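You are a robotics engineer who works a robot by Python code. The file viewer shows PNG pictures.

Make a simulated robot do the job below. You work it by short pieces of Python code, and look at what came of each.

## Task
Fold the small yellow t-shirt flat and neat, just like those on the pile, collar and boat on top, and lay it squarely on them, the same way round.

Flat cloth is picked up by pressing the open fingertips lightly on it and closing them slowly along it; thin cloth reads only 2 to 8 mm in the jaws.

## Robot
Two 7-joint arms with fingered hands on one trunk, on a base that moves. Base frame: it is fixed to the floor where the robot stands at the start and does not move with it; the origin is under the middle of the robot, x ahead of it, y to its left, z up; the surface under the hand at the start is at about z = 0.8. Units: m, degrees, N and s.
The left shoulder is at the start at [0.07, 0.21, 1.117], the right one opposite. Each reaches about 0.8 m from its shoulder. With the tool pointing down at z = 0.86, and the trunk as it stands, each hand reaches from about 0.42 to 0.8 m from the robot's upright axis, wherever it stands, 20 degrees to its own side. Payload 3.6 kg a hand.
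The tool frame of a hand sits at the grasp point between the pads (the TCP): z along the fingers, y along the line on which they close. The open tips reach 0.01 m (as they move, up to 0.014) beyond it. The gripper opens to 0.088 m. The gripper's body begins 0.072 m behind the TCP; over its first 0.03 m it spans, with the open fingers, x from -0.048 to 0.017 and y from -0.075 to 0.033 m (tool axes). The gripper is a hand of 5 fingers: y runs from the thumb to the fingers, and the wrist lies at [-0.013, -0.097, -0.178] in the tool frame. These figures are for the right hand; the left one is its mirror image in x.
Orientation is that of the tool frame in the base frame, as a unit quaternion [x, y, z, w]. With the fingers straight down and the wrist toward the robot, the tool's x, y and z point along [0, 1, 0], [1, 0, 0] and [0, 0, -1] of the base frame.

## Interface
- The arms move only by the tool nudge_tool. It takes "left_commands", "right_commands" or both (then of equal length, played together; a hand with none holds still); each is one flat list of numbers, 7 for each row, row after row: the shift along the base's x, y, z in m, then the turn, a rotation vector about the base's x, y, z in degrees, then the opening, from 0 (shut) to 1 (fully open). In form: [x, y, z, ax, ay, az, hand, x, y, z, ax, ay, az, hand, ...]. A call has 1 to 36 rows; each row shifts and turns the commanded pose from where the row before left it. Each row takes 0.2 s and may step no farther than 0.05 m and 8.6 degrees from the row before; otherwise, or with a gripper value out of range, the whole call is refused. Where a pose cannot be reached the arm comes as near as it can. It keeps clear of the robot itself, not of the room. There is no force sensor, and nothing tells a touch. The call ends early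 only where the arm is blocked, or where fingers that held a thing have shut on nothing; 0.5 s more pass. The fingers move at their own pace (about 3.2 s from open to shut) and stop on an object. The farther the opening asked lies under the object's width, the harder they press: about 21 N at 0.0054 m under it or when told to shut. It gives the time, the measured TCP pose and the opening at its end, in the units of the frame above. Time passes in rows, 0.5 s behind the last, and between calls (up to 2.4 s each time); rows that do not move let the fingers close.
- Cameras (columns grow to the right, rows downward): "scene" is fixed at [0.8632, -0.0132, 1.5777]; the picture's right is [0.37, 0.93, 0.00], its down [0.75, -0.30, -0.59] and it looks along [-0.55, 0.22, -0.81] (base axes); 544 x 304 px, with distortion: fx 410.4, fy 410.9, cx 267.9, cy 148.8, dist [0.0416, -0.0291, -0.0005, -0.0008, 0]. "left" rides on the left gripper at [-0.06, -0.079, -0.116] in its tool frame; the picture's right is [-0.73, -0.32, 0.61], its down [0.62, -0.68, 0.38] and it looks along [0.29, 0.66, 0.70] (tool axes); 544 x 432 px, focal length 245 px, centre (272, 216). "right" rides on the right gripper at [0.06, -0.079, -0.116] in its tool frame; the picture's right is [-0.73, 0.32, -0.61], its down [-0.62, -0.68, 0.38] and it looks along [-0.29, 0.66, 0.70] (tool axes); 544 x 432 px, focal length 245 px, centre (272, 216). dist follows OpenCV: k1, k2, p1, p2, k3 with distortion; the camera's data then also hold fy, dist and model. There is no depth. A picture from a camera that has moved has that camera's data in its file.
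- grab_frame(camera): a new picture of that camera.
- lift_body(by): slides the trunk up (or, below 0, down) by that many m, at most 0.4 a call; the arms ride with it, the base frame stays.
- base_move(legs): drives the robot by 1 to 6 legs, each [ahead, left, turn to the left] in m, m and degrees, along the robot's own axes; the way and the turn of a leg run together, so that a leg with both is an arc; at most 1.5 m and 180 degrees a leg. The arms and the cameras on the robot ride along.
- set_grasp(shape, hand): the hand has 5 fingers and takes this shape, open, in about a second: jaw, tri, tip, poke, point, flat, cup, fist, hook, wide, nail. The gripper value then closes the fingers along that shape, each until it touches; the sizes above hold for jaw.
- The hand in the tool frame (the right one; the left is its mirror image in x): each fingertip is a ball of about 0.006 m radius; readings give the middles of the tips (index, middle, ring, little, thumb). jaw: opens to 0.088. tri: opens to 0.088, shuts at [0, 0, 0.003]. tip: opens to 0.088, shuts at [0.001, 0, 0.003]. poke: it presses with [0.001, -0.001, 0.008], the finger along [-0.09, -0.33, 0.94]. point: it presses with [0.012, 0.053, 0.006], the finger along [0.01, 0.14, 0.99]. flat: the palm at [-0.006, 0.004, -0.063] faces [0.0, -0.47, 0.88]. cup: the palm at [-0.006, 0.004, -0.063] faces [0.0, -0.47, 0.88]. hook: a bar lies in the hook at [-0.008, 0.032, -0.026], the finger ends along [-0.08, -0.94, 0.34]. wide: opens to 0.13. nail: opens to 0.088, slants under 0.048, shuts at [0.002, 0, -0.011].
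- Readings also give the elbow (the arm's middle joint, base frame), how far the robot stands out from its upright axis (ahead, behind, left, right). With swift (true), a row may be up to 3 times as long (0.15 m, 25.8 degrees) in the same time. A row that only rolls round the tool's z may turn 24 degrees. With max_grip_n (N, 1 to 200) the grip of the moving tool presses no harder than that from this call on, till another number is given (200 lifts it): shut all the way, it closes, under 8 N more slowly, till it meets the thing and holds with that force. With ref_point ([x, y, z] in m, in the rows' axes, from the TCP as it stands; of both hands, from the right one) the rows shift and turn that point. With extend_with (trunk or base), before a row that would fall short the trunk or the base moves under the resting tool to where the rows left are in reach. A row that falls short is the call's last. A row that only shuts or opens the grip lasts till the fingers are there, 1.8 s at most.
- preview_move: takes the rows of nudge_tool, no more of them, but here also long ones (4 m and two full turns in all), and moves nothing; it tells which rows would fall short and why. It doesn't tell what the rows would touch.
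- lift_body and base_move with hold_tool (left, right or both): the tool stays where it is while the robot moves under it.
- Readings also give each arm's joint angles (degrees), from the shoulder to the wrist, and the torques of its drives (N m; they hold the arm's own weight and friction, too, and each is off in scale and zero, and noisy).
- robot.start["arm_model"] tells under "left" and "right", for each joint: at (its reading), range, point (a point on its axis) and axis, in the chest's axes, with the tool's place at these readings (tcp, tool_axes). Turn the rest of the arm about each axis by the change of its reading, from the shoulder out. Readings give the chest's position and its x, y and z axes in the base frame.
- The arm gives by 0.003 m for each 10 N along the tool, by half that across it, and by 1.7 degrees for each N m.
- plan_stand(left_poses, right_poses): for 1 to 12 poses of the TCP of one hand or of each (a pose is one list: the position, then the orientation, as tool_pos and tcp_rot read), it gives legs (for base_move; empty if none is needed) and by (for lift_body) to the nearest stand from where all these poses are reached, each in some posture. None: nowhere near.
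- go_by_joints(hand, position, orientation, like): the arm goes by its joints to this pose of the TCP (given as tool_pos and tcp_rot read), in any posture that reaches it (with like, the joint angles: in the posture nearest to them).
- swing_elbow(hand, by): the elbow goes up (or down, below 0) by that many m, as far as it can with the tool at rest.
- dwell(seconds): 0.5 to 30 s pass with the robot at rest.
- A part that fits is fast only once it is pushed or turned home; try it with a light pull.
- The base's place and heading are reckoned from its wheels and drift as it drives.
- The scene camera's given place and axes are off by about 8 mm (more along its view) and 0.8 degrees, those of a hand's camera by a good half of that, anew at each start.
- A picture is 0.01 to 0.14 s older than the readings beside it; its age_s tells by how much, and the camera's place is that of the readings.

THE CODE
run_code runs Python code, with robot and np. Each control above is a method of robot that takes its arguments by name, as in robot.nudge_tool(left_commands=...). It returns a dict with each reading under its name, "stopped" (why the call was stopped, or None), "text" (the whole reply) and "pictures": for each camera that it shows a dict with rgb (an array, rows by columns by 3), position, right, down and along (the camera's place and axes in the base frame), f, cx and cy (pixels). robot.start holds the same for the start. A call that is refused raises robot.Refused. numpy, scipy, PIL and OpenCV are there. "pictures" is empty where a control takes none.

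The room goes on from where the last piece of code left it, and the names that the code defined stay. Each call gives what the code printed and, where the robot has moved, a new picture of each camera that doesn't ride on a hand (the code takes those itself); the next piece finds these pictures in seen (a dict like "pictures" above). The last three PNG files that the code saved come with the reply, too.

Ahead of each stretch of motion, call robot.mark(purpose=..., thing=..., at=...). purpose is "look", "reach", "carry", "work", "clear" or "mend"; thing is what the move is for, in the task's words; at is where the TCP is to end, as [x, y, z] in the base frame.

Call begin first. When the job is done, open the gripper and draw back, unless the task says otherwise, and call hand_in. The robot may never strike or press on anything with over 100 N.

Request:
begin()

```text
The code runs in /workdir/runs/start0.
t: 0.0
left_tool_pos: [0.4812, 0.3034, 1.1064]
left_tcp_rot: [0.707, 0.708, -0.001, -0.001]
left_grip_width: 0.0878
left_shape: jaw
left_fingertips: [[-0.0046, 0.0489, 0.0022], [0.0088, 0.0498, 0.0033], [0.0227, 0.0501, 0.0001], [0.0361, 0.0479, -0.0157], [0.0003, -0.0501, 0.0008]]
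left_joint angles: [-13.0, 120.2, 29.4, 115.3, 98.1, -60.4, 43.1]
left_joint torques: [7.29, 7.6, 5.27, -3.15, -0.24, 0.42, -0.01]
left_elbow: [0.132, 0.468, 1.273]
right_tool_pos: [0.5445, -0.1624, 0.995]
right_tcp_rot: [0.708, 0.706, -0.001, -0.001]
right_grip_width: 0.0878
right_shape: jaw
right_fingertips: [[0.0059, 0.0491, 0.0019], [-0.0081, 0.0504, 0.003], [-0.0231, 0.0504, -0.0001], [-0.0363, 0.0478, -0.0153], [0.0007, -0.0498, 0.0008]]
right_joint angles: [114.0, 47.3, -108.9, 112.4, 69.7, -67.8, 70.8]
right_joint torques: [12.78, -1.3, 6.28, -1.66, -0.38, 0.27, 0.01]
right_elbow: [0.282, -0.417, 1.201]
trunk travel left (down, up): [-0.653, 0.287]
robot x, y, heading: [-0.0016, -0.0004, 0.0]
stands out: [0.61, 0.27, 0.55, 0.49]
chest position: [0.0028, 0.0005, 1.1167]
chest axes: [[1.0, 0.0, -0.0024], [0.0, 1.0, -0.0004], [0.0024, 0.0004, 1.0]]
at 0 s; pictures: scene
```

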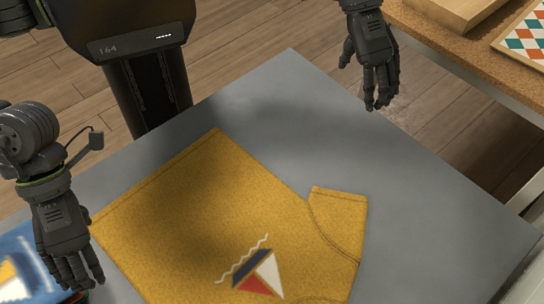

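```python
from PIL import Image
import cv2, json
print(robot.start.keys())
print(robot.start['arm_model'])
P={}
for c in ['scene','left','right']:
    r=robot.grab_frame(camera=c)
    p=r['pictures'][c]; P[c]=p
    print(c,{k:v for k,v in p.items() if k!='rgb'})
    im=Image.fromarray(p['rgb']); im=im.resize((im.width*2,im.height*2),Image.LANCZOS); im.save(f'{c}.png')
```

```text
dict_keys(['stopped', 'text', 't', 'left_tool_pos', 'left_tcp_rot', 'left_grip_width', 'left_shape', 'left_fingertips', 'left_joint angles', 'left_joint torques', 'left_elbow', 'right_tool_pos', 'right_tcp_rot', 'right_grip_width', 'right_shape', 'right_fingertips', 'right_joint angles', 'right_joint torques', 'right_elbow', 'trunk travel left (down, up)', 'robot x, y, heading', 'stands out', 'chest position', 'chest axes', 'pictures', 'arm_model'])
{'left': {'at': [-13.0, 120.17, 29.44, 115.3, 98.08, -60.38, 43.1], 'range': [[-66.0, 170.0], [-23.0, 147.0], [-147.0, 147.0], [2.0, 144.0], [-164.0, 164.0], [-81.0, 81.0], [-172.0, 172.0]], 'point': [[0.0673, 0.1419, 0.0004], [0.0673, 0.2098, 0.0004], [0.0776, 0.2894, 0.0455], [0.1291, 0.4678, 0.1572], [0.2188, 0.4322, 0.1719], [0.3783, 0.3148, 0.1699], [0.4115, 0.3149, 0.126]], 'axis': [[0.0, -1.0, -0.0004], [0.9749, 0.0001, -0.2226], [-0.1119, -0.8643, -0.4903], [0.3116, 0.438, -0.8432], [-0.8053, 0.5928, 0.0104], [-0.5432, -0.7307, -0.4136], [-0.6045, -0.0015, 0.7966]], 'slides': [False, False, False, False, False, False, False], 'tcp': [0.4758, 0.3025, -0.0077], 'tool_axes': [[-0.0016, 1.0, 0.0007], [1.0, 0.0016, 0.0034], [0.0034, 0.0007, -1.0]]}, 'right': {'at': [113.98, 47.29, -108.88, 112.43, 69.68, -67.83, 70.76], 'range': [[-66.0, 170.0], [-23.0, 147.0], [-147.0, 147.0], [2.0, 144.0], [-164.0, 164.0], [-81.0, 81.0], [-172.0, 172.0]], 'point':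 [[0.0673, -0.1428, 0.0003], [0.0673, -0.2108, 0.0002], [0.1242, -0.2784, 0.0257], [0.2795, -0.4175, 0.0848], [0.3487, -0.3488, 0.0814], [0.4423, -0.1758, 0.0585], [0.4755, -0.1758, 0.0146]], 'axis': [[0.0, -1.0, -0.0004], [0.4087, 0.0004, -0.9127], [0.619, -0.735, 0.2769], [-0.1696, 0.2191, 0.9608], [0.4727, 0.8736, -0.1158], [0.752, -0.3314, 0.5698], [0.6038, -0.0004, -0.7971]], 'slides': [False, False, False, False, False, False, False], 'tcp': [0.5397, -0.1632, -0.1191], 'tool_axes': [[0.0018, 1.0, 0.0008], [1.0, -0.0018, 0.0025], [0.0025, 0.0008, -1.0]]}}
scene {'position': array([ 0.8632, -0.0132,  1.5777]), 'right': array([0.367 , 0.9302, 0.    ]), 'down': array([ 0.7513, -0.2964, -0.5896]), 'along': array([-0.5485,  0.2164, -0.8077]), 'f': 410.4, 'cx': 267.9, 'cy': 148.8, 'fy': 410.9, 'dist': array([ 0.0416, -0.0291, -0.0005, -0.0008,  0.    ]), 'model': 'radial', 'age_s': 0.095}
left {'position': array([0.4018, 0.2444, 1.2225]), 'right': array([-0.3226, -0.727 , -0.6061]), 'down': array([-0.6828,  0.6221, -0.3829]), 'along': array([ 0.6555,  0.2903, -0.6971]), 'f': 244.9, 'cx': 272.0, 'cy': 216.0, 'age_s': 0.031}
right {'position': array([ 0.4664, -0.1028,  1.1118]), 'right': array([ 0.3232, -0.7262,  0.6069]), 'down': array([-0.6834, -0.6227, -0.3811]), 'along': array([ 0.6546, -0.2915, -0.6975]), 'f': 244.9, 'cx': 272.0, 'cy': 216.0, 'age_s': 0.041}
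at 0 s; pictures: scene.png, left.png, right.png
```

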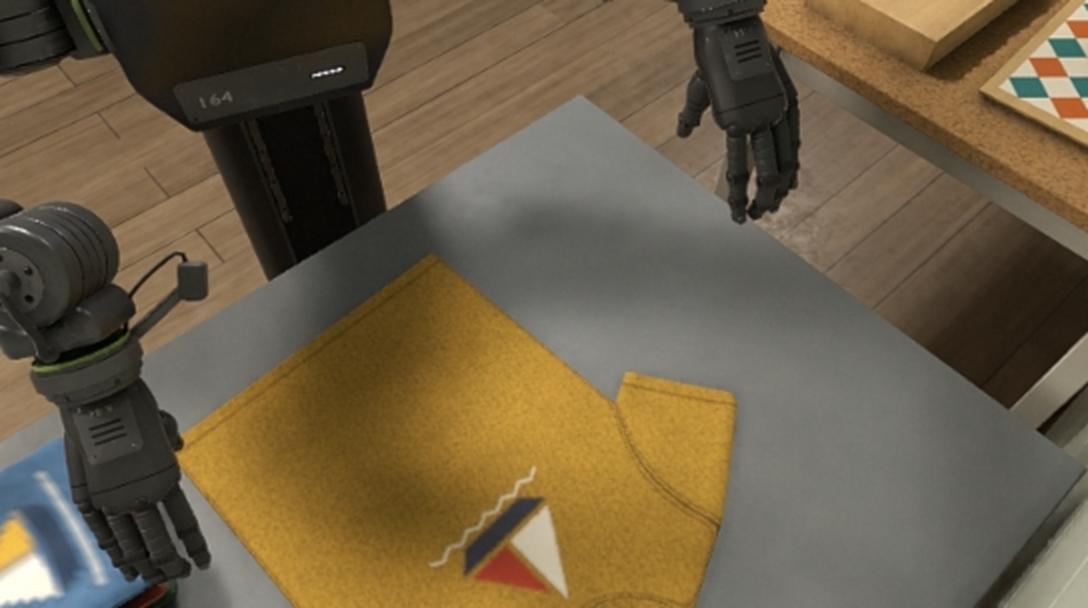

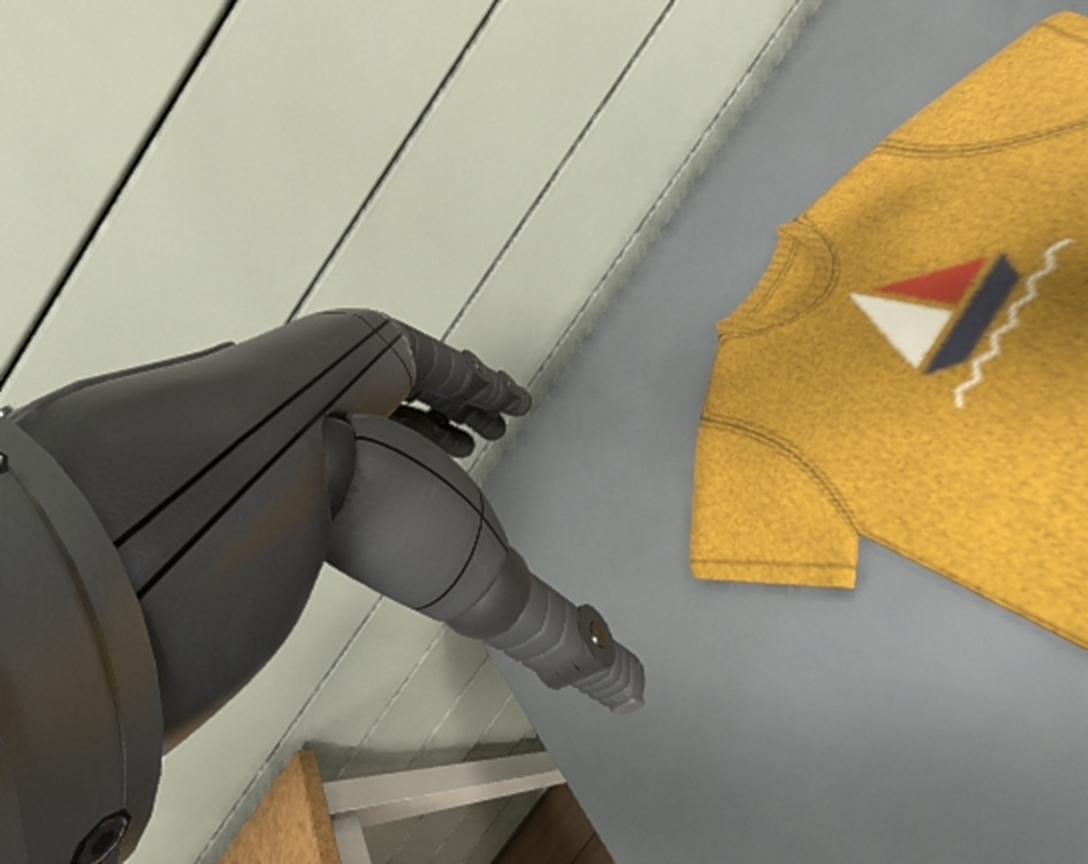

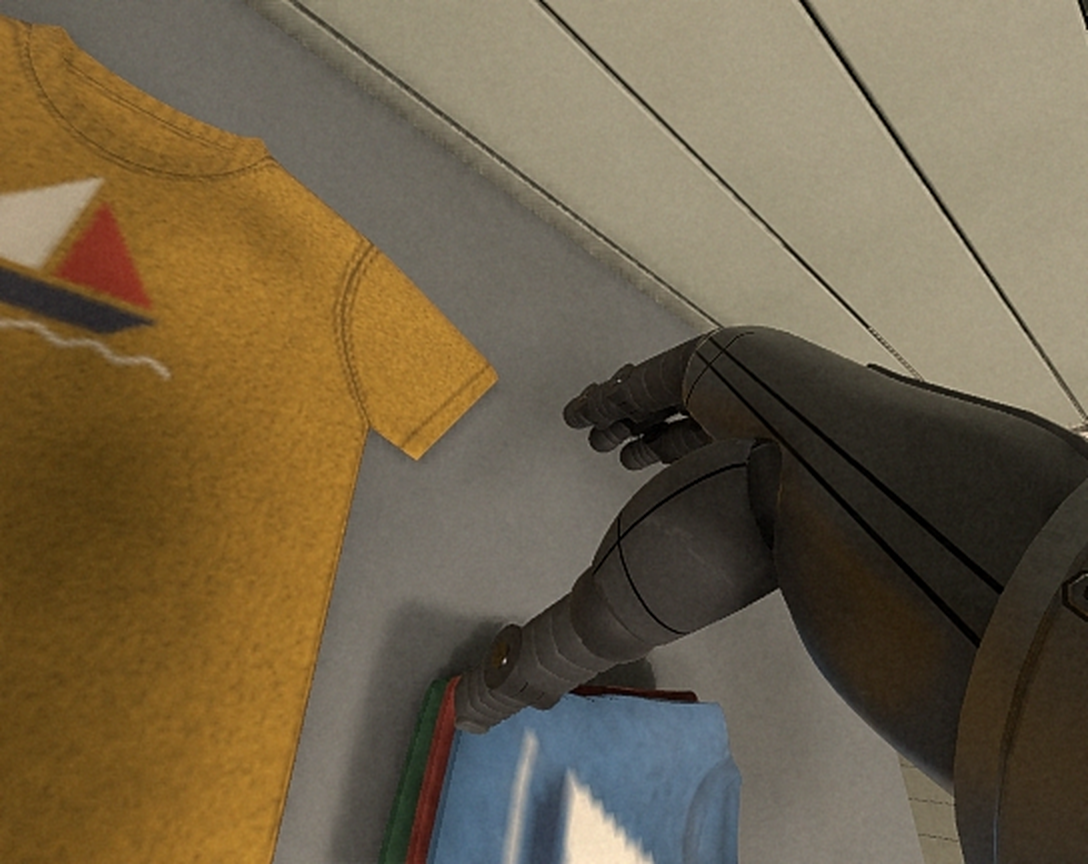

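```python
def proj(p,X):
    X=np.asarray(X,float); d=X-p['position']
    x=d@p['right']; y=d@p['down']; z=d@p['along']
    x=x/z; y=y/z
    if 'dist' in p:
        k1,k2,p1,p2,k3=p['dist']; r2=x*x+y*y
        f=1+k1*r2+k2*r2**2+k3*r2**3
        x,y=x*f+2*p1*x*y+p2*(r2+2*x*x), y*f+p1*(r2+2*y*y)+2*p2*x*y
        z=np.where(r2>1.2,-1,z)
    u=p['f']*x+p['cx']; v=p.get('fy',p['f'])*y+p['cy']
    return np.where(z>0,u,-1e4),np.where(z>0,v,-1e4)
def ray(p,u,v):
    x=(u-p['cx'])/p['f']; y=(v-p['cy'])/p.get('fy',p['f'])
    if 'dist' in p:
        K=np.array([[p['f'],0,p['cx']],[0,p['fy'],p['cy']],[0,0,1]])
        x,y=cv2.undistortPoints(np.array([[[u,v]]],float),K,np.array(p['dist']))[0,0]
    d=x*p['right']+y*p['down']+p['along']; return d/np.linalg.norm(d)
def bp(p,u,v,z=0.8):
    d=ray(p,u,v); return p['position']+d*(z-p['position'][2])/d[2]
def tri(obs):
    A=np.zeros((3,3));b=np.zeros(3)
    for p,u,v in obs:
        d=ray(p,u,v); M=np.eye(3)-np.outer(d,d); A+=M; b+=M@p['position']
    X=np.linalg.solve(A,b)
    return X,[float(np.linalg.norm(np.cross(X-p['position'],ray(p,u,v)))) for p,u,v in obs]
def ortho(p,z=0.8,xr=(0.15,1.0),yr=(-0.65,0.55),res=0.001,grid=True,name=None):
    xs=np.arange(xr[1],xr[0],-res); ys=np.arange(yr[1],yr[0],-res)
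    Y,X=np.meshgrid(ys,xs)
    u,v=proj(p,np.stack([X,Y,np.full_like(X,z)],-1))
    im=cv2.remap(p['rgb'],u.astype(np.float32),v.astype(np.float32),cv2.INTER_CUBIC)
    im=np.ascontiguousarray(im)
    if grid:
        ov=im.copy()
        for x in np.arange(np.ceil(xr[0]/0.05)*0.05,xr[1],0.05):
            r=int(round((xr[1]-x)/res)); cv2.line(ov,(0,r),(im.shape[1],r),(0,255,255),1)
        for y in np.arange(np.ceil(yr[0]/0.05)*0.05,yr[1],0.05):
            c=int(round((yr[1]-y)/res)); cv2.line(ov,(c,0),(c,im.shape[0]),(0,255,255),1)
        im=cv2.addWeighted(im,0.8,ov,0.2,0)
        for x in np.arange(np.ceil(xr[0]/0.05)*0.05,xr[1],0.05):
            r=int(round((xr[1]-x)/res)); cv2.putText(im,f'{x:.2f}',(2,r-2),0,0.4,(255,255,255),1)
        for y in np.arange(np.ceil(yr[0]/0.05)*0.05,yr[1],0.05):
            c=int(round((yr[1]-y)/res)); cv2.putText(im,f'{y:.2f}',(c+2,12),0,0.4,(255,255,255),1)
    if name: Image.fromarray(im).save(name)
    return im
for c in P: ortho(P[c],name=f'o_{c}.png')
```

```text
at 0 s; pictures: o_scene.png, o_left.png, o_right.png
```

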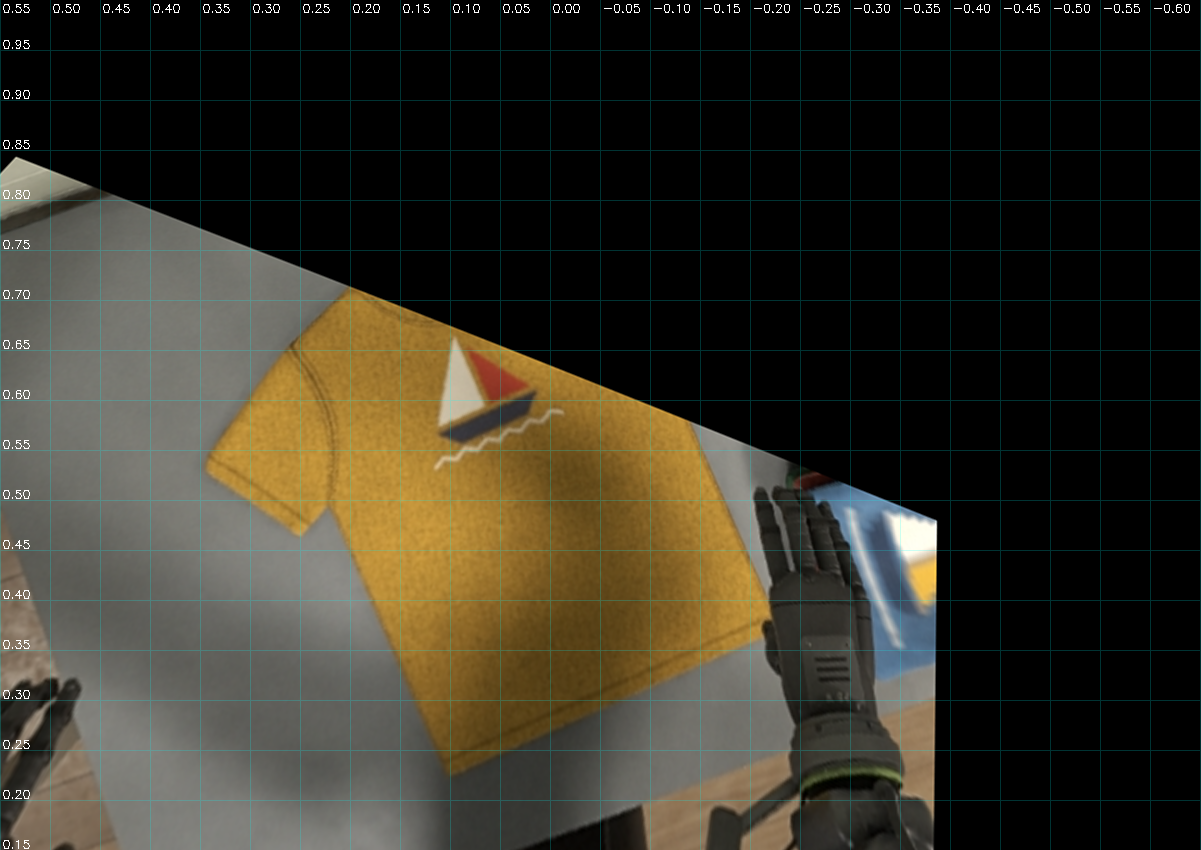

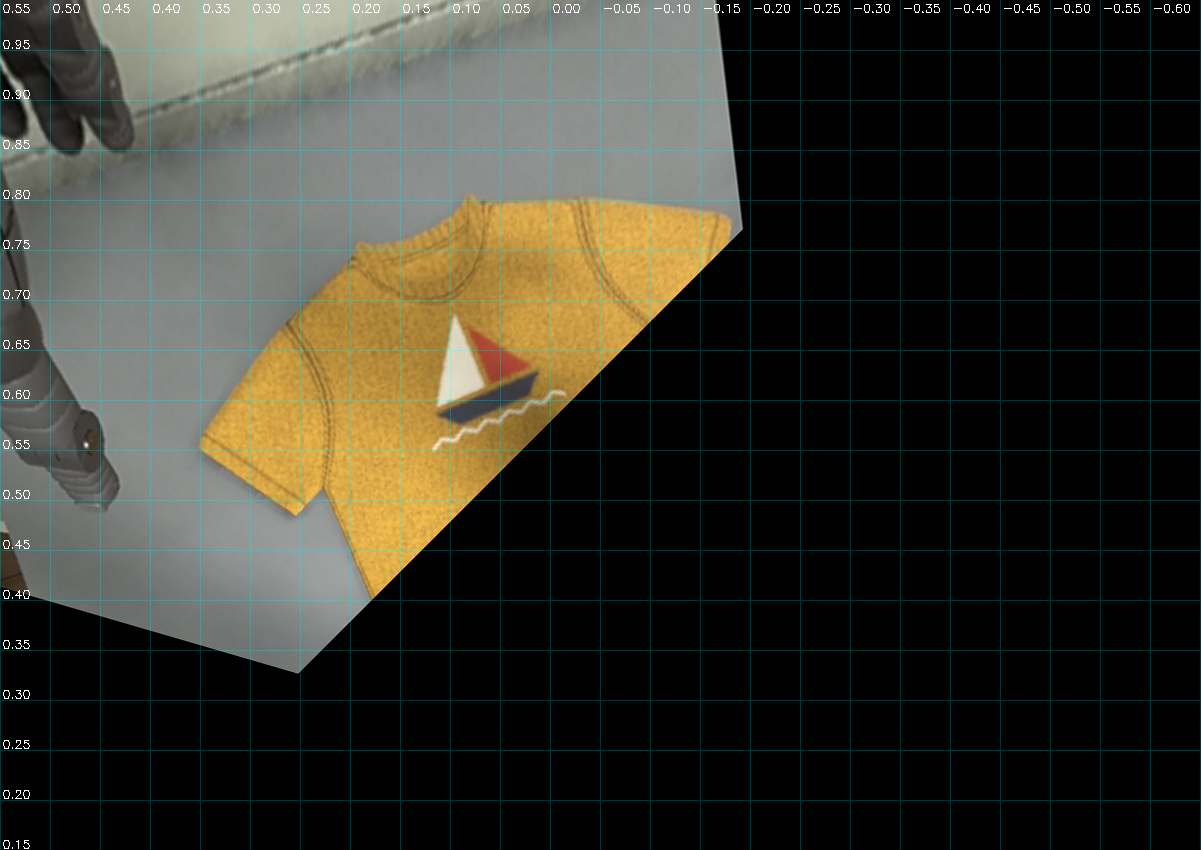

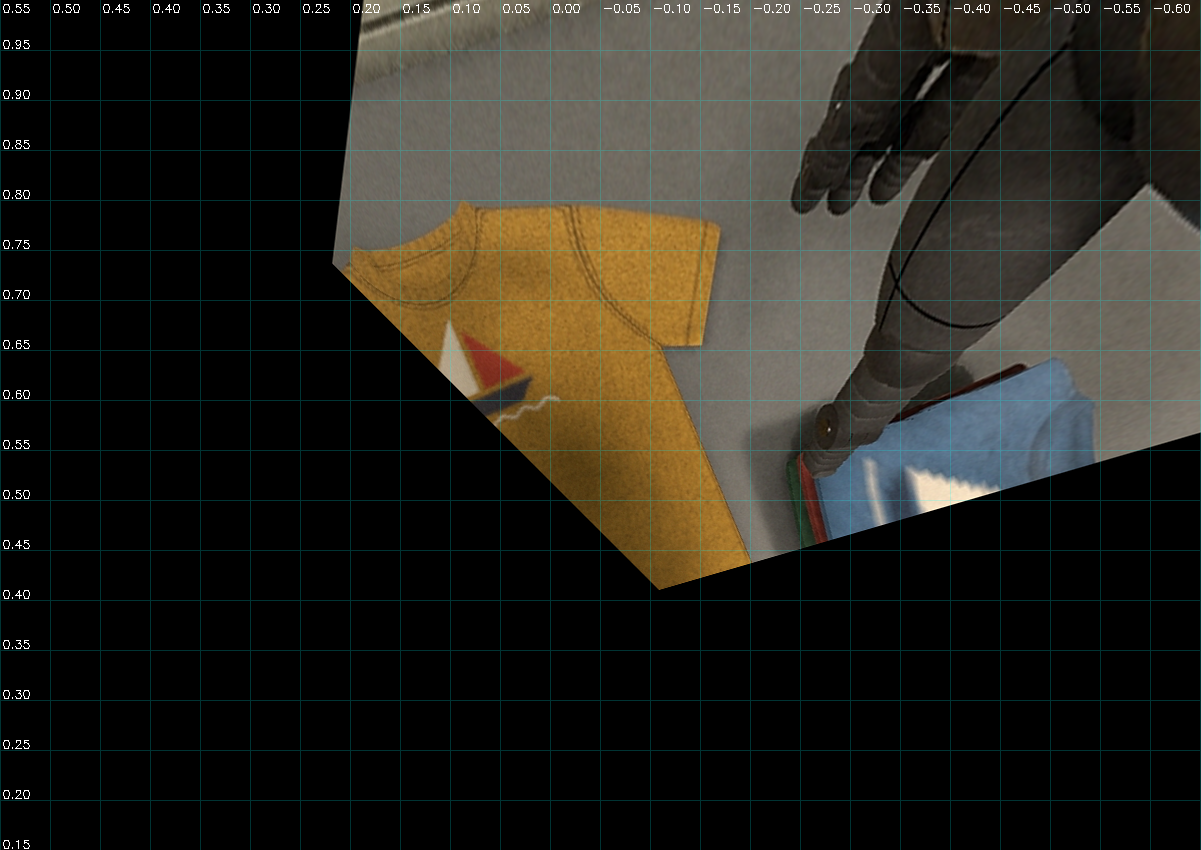

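```python
def crop(p,box,s,name,step=10):
    x0,y0,x1,y1=box
    im=cv2.resize(p['rgb'][y0:y1,x0:x1],None,fx=s,fy=s,interpolation=cv2.INTER_CUBIC)
    im=np.ascontiguousarray(im)
    for u in range((x0//step+1)*step,x1,step):
        c=int((u-x0+0.5)*s); cv2.line(im,(c,0),(c,6),(0,255,255),1)
        if u%(2*step)==0: cv2.putText(im,str(u),(c-10,18),0,0.4,(0,255,255),1)
    for v in range((y0//step+1)*step,y1,step):
        r=int((v-y0+0.5)*s); cv2.line(im,(0,r),(6,r),(0,255,255),1)
        if v%(2*step)==0: cv2.putText(im,str(v),(8,r+4),0,0.4,(0,255,255),1)
    Image.fromarray(im).save(name)
crop(P['scene'],(0,110,380,304),4,'a.png')
crop(P['left'],(330,0,544,330),4,'b.png')
crop(P['right'],(0,0,400,432),3,'c.png')
```

```text
at 0 s; pictures: a.png, b.png, c.png
```

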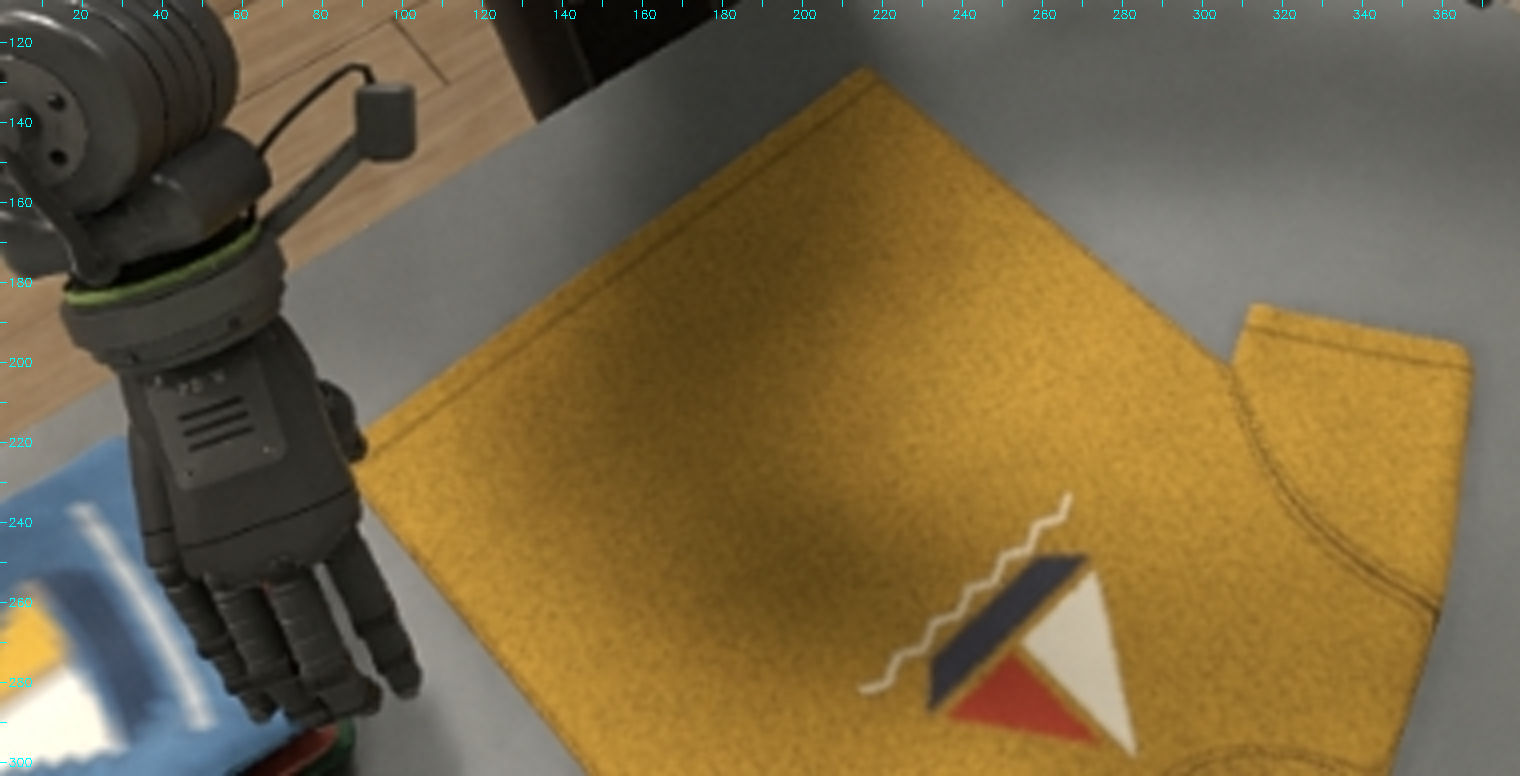

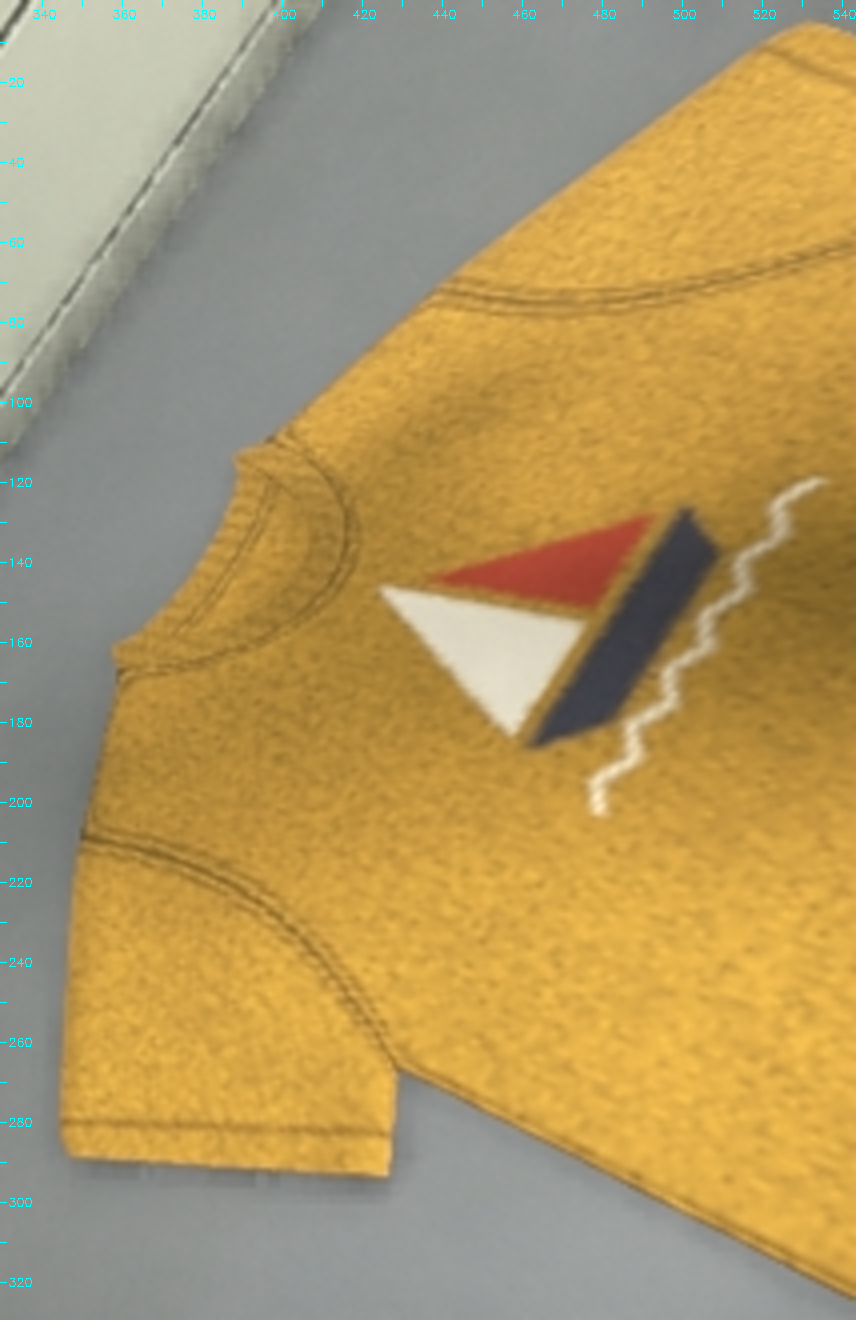

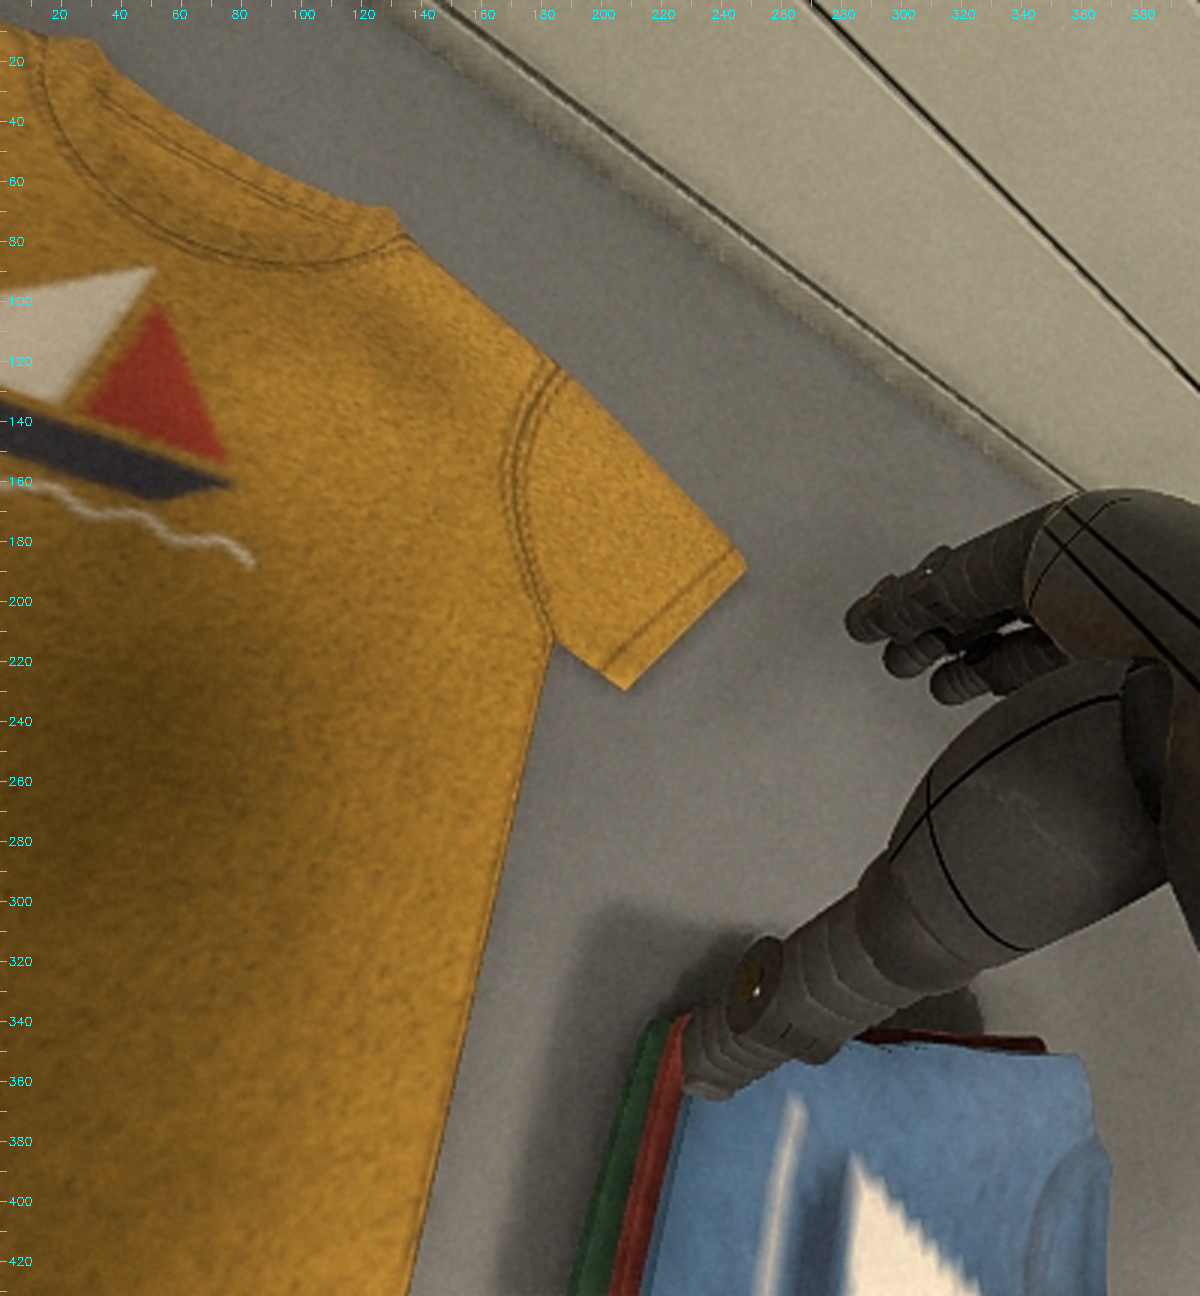

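```python
from scipy.spatial.transform import Rotation as R
from scipy.optimize import least_squares
def zz(d,x0,y0,s): return {k:(x0+v[0]/s-0.5,y0+v[1]/s-0.5) for k,v in d.items()}
F={}
F['scene']=zz(dict(wt=(1135,757),wo=(1096,570),wi=(1020,642),rt=(1102,745),ro=(945,716),ri=(1012,652),hl=(1090,557),hr=(930,713),vl=(1069,494),vr=(860,690),apl=(1230,366),sll=(1252,303),stl=(1438,615),shl=(1472,368),heml=(866,65)),0,110,4)
F['left']=zz(dict(wt=(378,586),wo=(514,738),wi=(586,622),rt=(428,580),ro=(657,513),ri=(594,608),hl=(525,748),hr=(686,506),vl=(600,815),vr=(825,481),apl=(399,1071),sll=(389,1177),stl=(82,835),shl=(61,1123),cl=(112,648),cr=(235,455),str=(437,292),shr=(762,45)),330,0,4)
F['right']=zz(dict(wt=(156,267),wi=(60,404),rt=(159,301),ro=(229,465),ri=(80,413),hr=(236,484),vr=(254,567),cl=(95,41),cr=(392,208),str=(563,368),shr=(733,545),apr=(554,640),slr=(626,690),sur=(748,567)),0,0,3)
S0=robot.start
def tipw(S,h,i): return np.array(S[h+'_tool_pos'])+R.from_quat(S[h+'_tcp_rot']).apply(S[h+'_fingertips'][i])
for c,h,i in [('scene','right',0),('scene','right',1),('scene','left',0),('scene','left',4),('left','left',0),('left','left',1),('left','left',2),('left','left',4),('right','right',0),('right','right',1),('right','right',2),('right','right',4)]:
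    print(c,h,i,np.round(proj(P[c],tipw(S0,h,i)),1))
TIPS=[('scene','right',0,(405/4-.5,110+680/4-.5)),('scene','left',0,(740/2-.5,214/2-.5)),('scene','left',4,(686/2-.5,129/2-.5)),
('right','right',0,(866/3-.5,620/3-.5)),('right','right',1,(905/3-.5,657/3-.5)),('right','right',2,(950/3-.5,684/3-.5)),('right','right',4,(710/3-.5,1075/3-.5)),
('left','left',0,(516/2-.5,401/2-.5)),('left','left',1,(490/2-.5,425/2-.5)),('left','left',2,(458/2-.5,441/2-.5)),('left','left',4,(625/2-.5,692/2-.5))]
print(TIPS)
def corr(p,c):
    q=dict(p); M=np.stack([p['right'],p['down'],p['along']],1)
    U,_,Vt=np.linalg.svd(M); M=U@Vt
    q['position']=p['position']+M@c[:3]
    M2=M@R.from_rotvec(c[3:]).as_matrix()
    q['right'],q['down'],q['along']=M2.T
    return q
keys=sorted(set(k for c in F for k in F[c])); cams=['scene','left','right']
def resid(x,usetips=True):
    z=x[0]; C={c:x[1+6*i:7+6*i] for i,c in enumerate(cams)}; X=x[19:].reshape(-1,2); r=[]
    Q={c:corr(P[c],C[c]) for c in cams}
    for c in cams:
        s=1 if c=='scene' else 0.55
        r+=list(C[c][:3]/(0.005*s*np.array([1,1,1.6])))+list(C[c][3:]/np.radians(0.5*s))
        for k,uv in F[c].items():
            r+=list((np.array(proj(Q[c],[*X[keys.index(k)],z]))-uv)/0.6)
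    if usetips:
        for c,h,i,uv in TIPS: r+=list((np.array(proj(Q[c],tipw(S0,h,i)))-uv)/(1.0 if c=='scene' else 2.0))
    return np.array(r)
x0=[0.8]+[0]*18
for k in keys:
    c=[c for c in cams if k in F[c]][-1]; x0+=list(bp(P[c],*F[c][k])[:2])
for ut in (False,True):
    sol=least_squares(resid,x0,args=(ut,),x_scale=0.01)
    cov=np.linalg.inv(sol.jac.T@sol.jac)
    print('z',sol.x[0],np.sqrt(cov[0,0]),'cost',sol.cost,len(sol.fun))
    for i,c in enumerate(cams): print(c,np.round(sol.x[1+6*i:4+6*i],4),np.round(np.degrees(sol.x[4+6*i:7+6*i]),2))
CC={c:sol.x[1+6*i:7+6*i] for i,c in enumerate(cams)}
K={k:sol.x[19:].reshape(-1,2)[i] for i,k in enumerate(keys)}
for k in keys: print(k,np.round(K[k],4))
```

```text
scene right 0 [104.5 278.8]
scene right 1 [ 94.7 283.5]
scene left 0 [377.2 107.4]
scene left 4 [349.5  64.6]
left left 0 [259.6 204.8]
left left 1 [247.8 215.7]
left left 2 [232.4 225.1]
left left 4 [310. 344.]
right right 0 [282.9 205.1]
right right 1 [295.5 216.2]
right right 2 [311.7 226.8]
right right 4 [231.5 345.2]
[('scene', 'right', 0, (100.75, 279.5)), ('scene', 'left', 0, (369.5, 106.5)), ('scene', 'left', 4, (342.5, 64.0)), ('right', 'right', 0, (288.1666666666667, 206.16666666666666)), ('right', 'right', 1, (301.1666666666667, 218.5)), ('right', 'right', 2, (316.1666666666667, 227.5)), ('right', 'right', 4, (236.16666666666666, 357.8333333333333)), ('left', 'left', 0, (257.5, 200.0)), ('left', 'left', 1, (244.5, 212.0)), ('left', 'left', 2, (228.5, 220.0)), ('left', 'left', 4, (312.0, 345.5))]
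z 0.806628901827074 0.004891838911992565 cost 14.4836954198876 112
scene [ 0.0033  0.     -0.0078] [-0.35  0.51  0.41]
left [0.003  0.0005 0.0001] [-0.27 -0.13  0.14]
right [ 0.0001 -0.0015 -0.0024] [-0.06 -0.01  0.04]
z 0.8058921872048068 0.0019364589492519033 cost 32.182132903912105 134
scene [ 0.0016 -0.0074 -0.0055] [-0.83  0.75  0.36]
left [0.0007 0.0012 0.004 ] [-0.37  0.19  0.2 ]
right [-0.002  -0.0027  0.0017] [ 0.01 -0.46  0.06]
apl [0.5084 0.2301]
apr [ 0.65   -0.1055]
cl [0.7478 0.1951]
cr [0.7927 0.0894]
heml [0.2414 0.113 ]
hl [0.5799 0.1197]
hr [0.6214 0.0205]
ri [0.609  0.0666]
ro [0.6259 0.0272]
rt [0.6647 0.09  ]
shl [0.56   0.3475]
shr [ 0.7709 -0.1508]
sll [0.4804 0.2567]
slr [ 0.6518 -0.1451]
stl [0.6695 0.265 ]
str [ 0.7878 -0.0176]
sur [ 0.7655 -0.1626]
vl [0.5447 0.1227]
vr [ 0.5985 -0.0065]
wi [0.607  0.0718]
wo [0.5861 0.1193]
wt [0.6765 0.1024]
at 0 s; pictures: none, as the robot has not moved
```

```python
Q={c:corr(P[c],CC[c]) for c in cams}
for nm,a,b in [('wave far',(205,722),(795,1100)),('sail',(127,750),(857,1155))]:
    print(nm,tri([(Q['scene'],a[0]/4-.5,110+a[1]/4-.5),(Q['right'],b[0]/3-.5,b[1]/3-.5)]))
# shirt frame
for a,b in [('apl','apr'),('cl','cr'),('stl','str'),('shl','shr'),('sll','slr')]:
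    d=K[a]-K[b]; print(a,np.round((K[a]+K[b])/2,4),np.linalg.norm(d),np.degrees(np.arctan2(d[1],d[0]))-90)
th=np.radians(22.95); ea=np.array([np.cos(th),np.sin(th)]); eb=np.array([-np.sin(th),np.cos(th)])
mid=np.mean([(K[a]+K[b])/2 for a,b in [('apl','apr'),('cl','cr'),('stl','str'),('shl','shr'),('sll','slr')]],0)
O=mid+ea*((K['heml']-mid)@ea)
print('O',O)
for k in keys: print(k,np.round([(K[k]-O)@ea,(K[k]-O)@eb],3))
def orthoF(p,O,th,z=0.805,ar=(-0.2,0.7),br=(-0.7,0.5),res=0.001,name=None,grid=0.05):
    ea=np.array([np.cos(th),np.sin(th)]); eb=np.array([-np.sin(th),np.cos(th)])
    As=np.arange(ar[1],ar[0],-res); Bs=np.arange(br[1],br[0],-res)
    B,A=np.meshgrid(Bs,As)
    X=np.stack([O[0]+A*ea[0]+B*eb[0],O[1]+A*ea[1]+B*eb[1],np.full_like(A,z)],-1)
    u,v=proj(p,X)
    im=np.ascontiguousarray(cv2.remap(p['rgb'],u.astype(np.float32),v.astype(np.float32),cv2.INTER_CUBIC))
    if grid:
        ov=im.copy(); aa=np.arange(np.ceil(ar[0]/grid)*grid,ar[1],grid); bb=np.arange(np.ceil(br[0]/grid)*grid,br[1],grid)
        for x in aa:
            r=int(round((ar[1]-x)/res)); cv2.line(ov,(0,r),(im.shape[1],r),(0,255,255),1)
        for y in bb:
            c=int(round((br[1]-y)/res)); cv2.line(ov,(c,0),(c,im.shape[0]),(0,255,255),1)
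        im=cv2.addWeighted(im,0.8,ov,0.2,0)
        for x in aa: cv2.putText(im,f'{x:.2f}',(2,int(round((ar[1]-x)/res))-2),0,0.4,(255,255,255),1)
        for y in bb: cv2.putText(im,f'{y:.2f}',(int(round((br[1]-y)/res))+2,12),0,0.4,(255,255,255),1)
    if name: Image.fromarray(im).save(name)
    return im
orthoF(Q['scene'],O,th,ar=(-0.25,0.7),br=(-0.7,0.6),name='a.png')
a=orthoF(Q['scene'],O,th,z=0.85,ar=(-0.15,0.35),br=(-0.75,-0.2),res=0.0007)
b=orthoF(Q['right'],O,th,z=0.85,ar=(-0.15,0.35),br=(-0.75,-0.2),res=0.0007)
Image.fromarray(np.hstack([a,b])).save('b.png')
orthoF(Q['right'],O,th,z=0.8,ar=(-0.15,0.8),br=(-1.0,0.2),name='c.png');
```

```text
wave far (array([ 0.52568276, -0.26728203,  0.8649767 ]), [0.001256180028392087, 0.0012561800283919964])
sail (array([ 0.52226243, -0.30178733,  0.86026537]), [0.0002329840932438441, 0.00023298409324395088])
apl [0.5792 0.0623] 0.3642488959429856 22.872955877285193
cl [0.7702 0.1422] 0.1147666718904018 23.009121607474412
stl [0.7286 0.1237] 0.3062891538548635 22.7139628118626
shl [0.6655 0.0983] 0.5411108529776163 22.947095647524847
sll [0.5661 0.0558] 0.43681057552680197 23.106001541185208
O [ 0.31128358 -0.05200612]
apl [0.292 0.183]
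apr [ 0.291 -0.181]
cl [0.498 0.057]
cr [ 0.498 -0.057]
heml [0.    0.179]
hl [0.314 0.053]
hr [ 0.314 -0.054]
ri [ 0.32  -0.007]
ro [ 0.321 -0.05 ]
rt [ 0.381 -0.007]
shl [0.385 0.271]
shr [ 0.385 -0.27 ]
sll [0.276 0.218]
slr [ 0.277 -0.218]
stl [0.453 0.152]
str [ 0.452 -0.154]
sur [ 0.375 -0.279]
vl [0.283 0.07 ]
vr [ 0.282 -0.07 ]
wi [ 0.321 -0.001]
wo [0.32  0.051]
wt [ 0.397 -0.   ]
at 0 s; pictures: a.png, b.png, c.png
```

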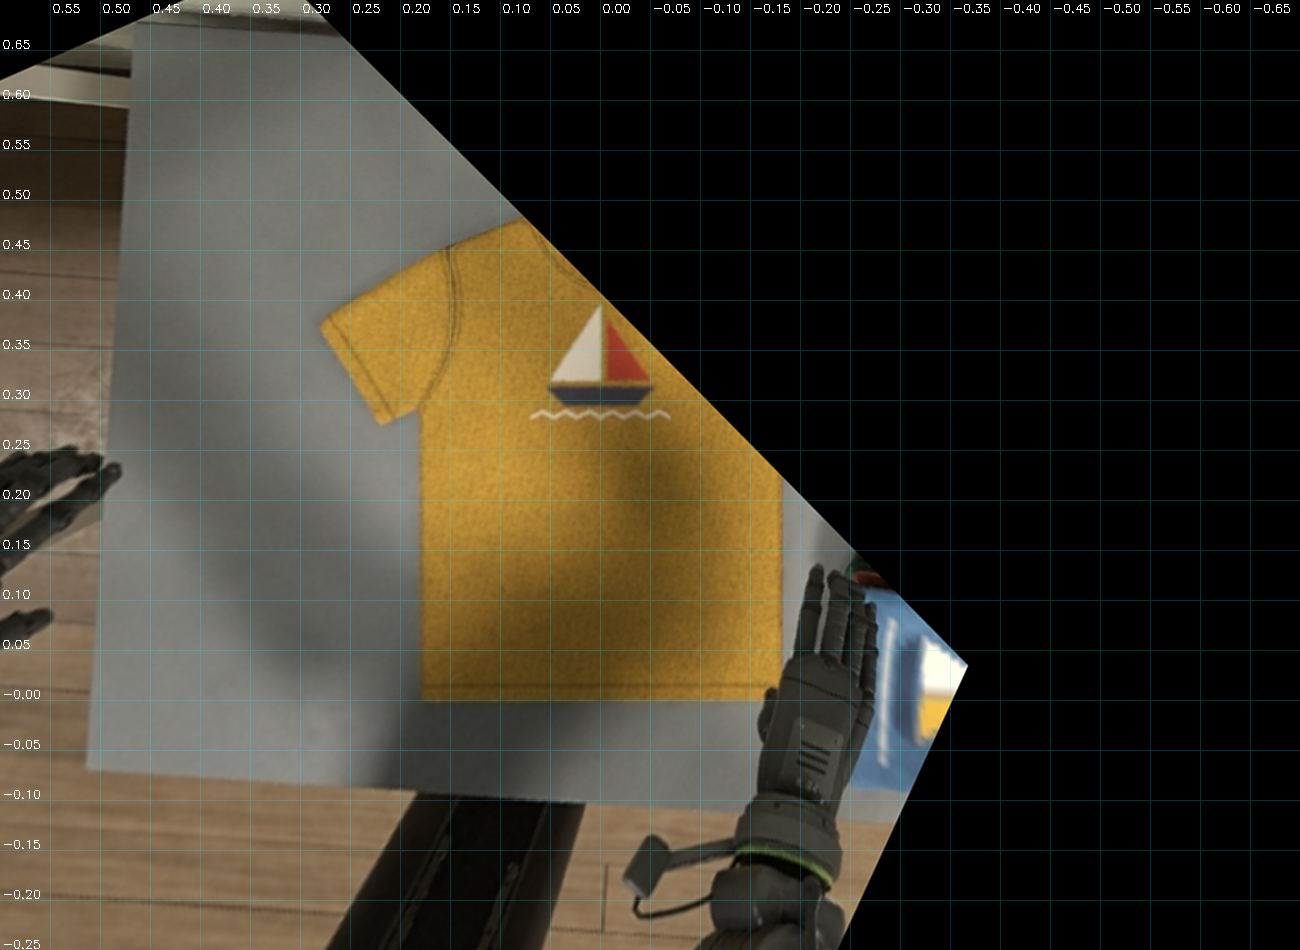

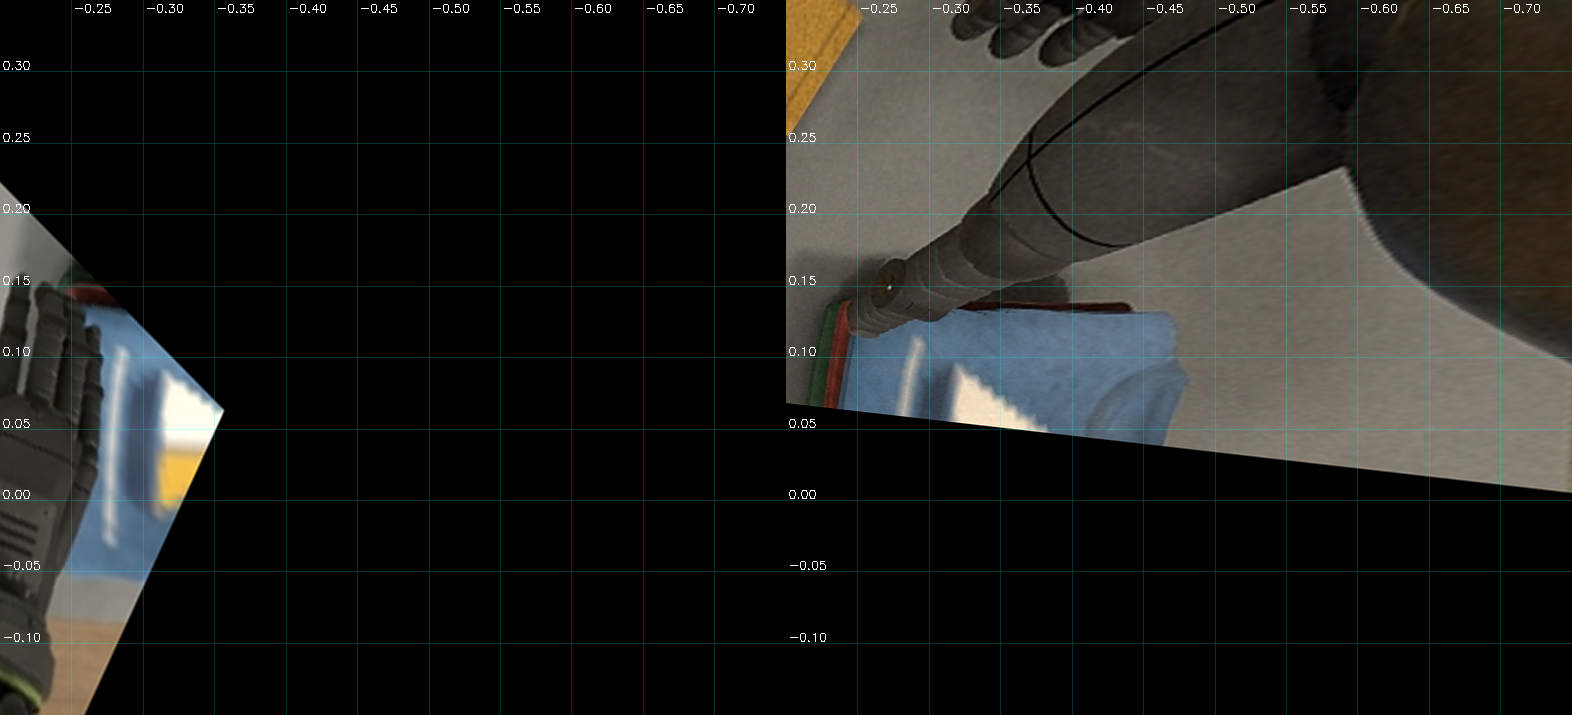

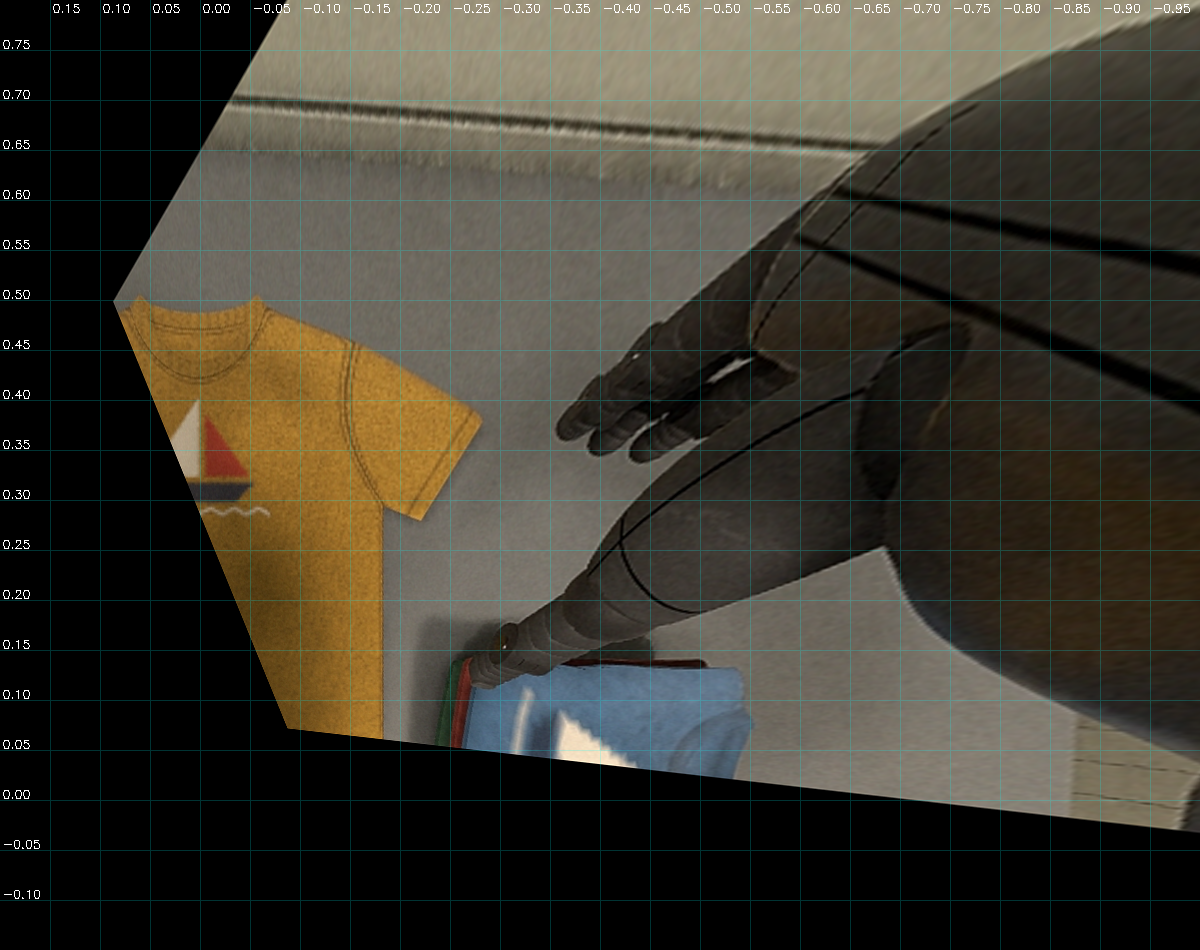

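```python
def sym(p,a,b):
    f=lambda x: np.r_[np.array(proj(p,[x[0],-x[1],x[2]]))-a, np.array(proj(p,[x[0],x[1],x[2]]))-b]
    s=least_squares(f,[0.1,0.1,0.9]); return np.round(s.x,3),round(s.cost,2)
print('panel top',sym(Q['scene'],np.array([176,84])/2,np.array([362,42])/2))
print('panel bot',sym(Q['scene'],np.array([196,124])/2,np.array([366,74])/2))
im=cv2.resize(P['scene']['rgb'][0:160,0:260],None,fx=5,fy=5,interpolation=cv2.INTER_CUBIC)
im=np.ascontiguousarray((255*(im/255.)**0.55).astype(np.uint8))
for z in np.arange(0.3,1.15,0.1):
    u,v=proj(Q['scene'],[0,0,z]); cv2.circle(im,(int(u*5),int(v*5)),3,(255,0,0),-1); cv2.putText(im,f'{z:.1f}',(int(u*5)+5,int(v*5)),0,0.5,(255,0,0),1)
for x,y in [(0.06,0.06),(0.06,-0.06),(-0.06,0.06),(-0.06,-0.06)]:
    pts=np.array([proj(Q['scene'],[x,y,z]) for z in (0.4,0.9)])*5
    cv2.line(im,tuple(pts[0].astype(int)),tuple(pts[1].astype(int)),(0,255,0) if x>0 else (0,128,255),1)
Image.fromarray(im).save('a.png')
AM=S0['arm_model']
def fk(h,q):
    m=AM[h]; Rm=np.eye(3); t=np.zeros(3); pts=[];axs=[]
    for i in range(7):
        ax=np.array(m['axis'][i]); ax=ax/np.linalg.norm(ax); p=np.array(m['point'][i])
        pts.append(Rm@p+t); axs.append(Rm@ax)
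        Ri=R.from_rotvec(ax*np.radians(q[i]-m['at'][i])).as_matrix()
        t=Rm@(p-Ri@p)+t; Rm=Rm@Ri
    return Rm@np.array(m['tcp'])+t, Rm@np.array(m['tool_axes']).T, np.array(pts), np.array(axs)
for h in AM:
    x,Rr,pts,axs=fk(h,AM[h]['at']); print(h,x,np.round(Rr,3)); print(np.linalg.norm(pts[3]-pts[1]),np.linalg.norm(pts[5]-pts[3]), Rr.T@(pts[5]-x))
    for e in (2,20,40): 
        q=list(AM[h]['at']); q[3]=e; pts=fk(h,q)[2]; print(e,np.linalg.norm(pts[5]-pts[1]))
```

```text
panel top (array([0.253, 0.078, 1.129]), np.float64(0.23))
panel bot (array([0.261, 0.075, 1.095]), np.float64(3.7))
left [ 0.4758  0.3025 -0.0077] [[-0.002  1.     0.003]
 [ 1.     0.002  0.001]
 [ 0.001  0.003 -1.   ]]
0.30817118619364786 0.2926959685407368 [ 0.01258032 -0.09687648 -0.17792289]
2 0.5989625486852237
20 0.599068889780246
40 0.5819103154732232
right [ 0.5397 -0.1632 -0.1191] [[ 0.002  1.     0.002]
 [ 1.    -0.002  0.001]
 [ 0.001  0.002 -1.   ]]
0.3080761107259049 0.29259941900147374 [-0.01263324 -0.09693332 -0.17785358]
2 0.5987645136352651
20 0.5988846615592772
40 0.5817467357751309
at 0 s; pictures: a.png
```

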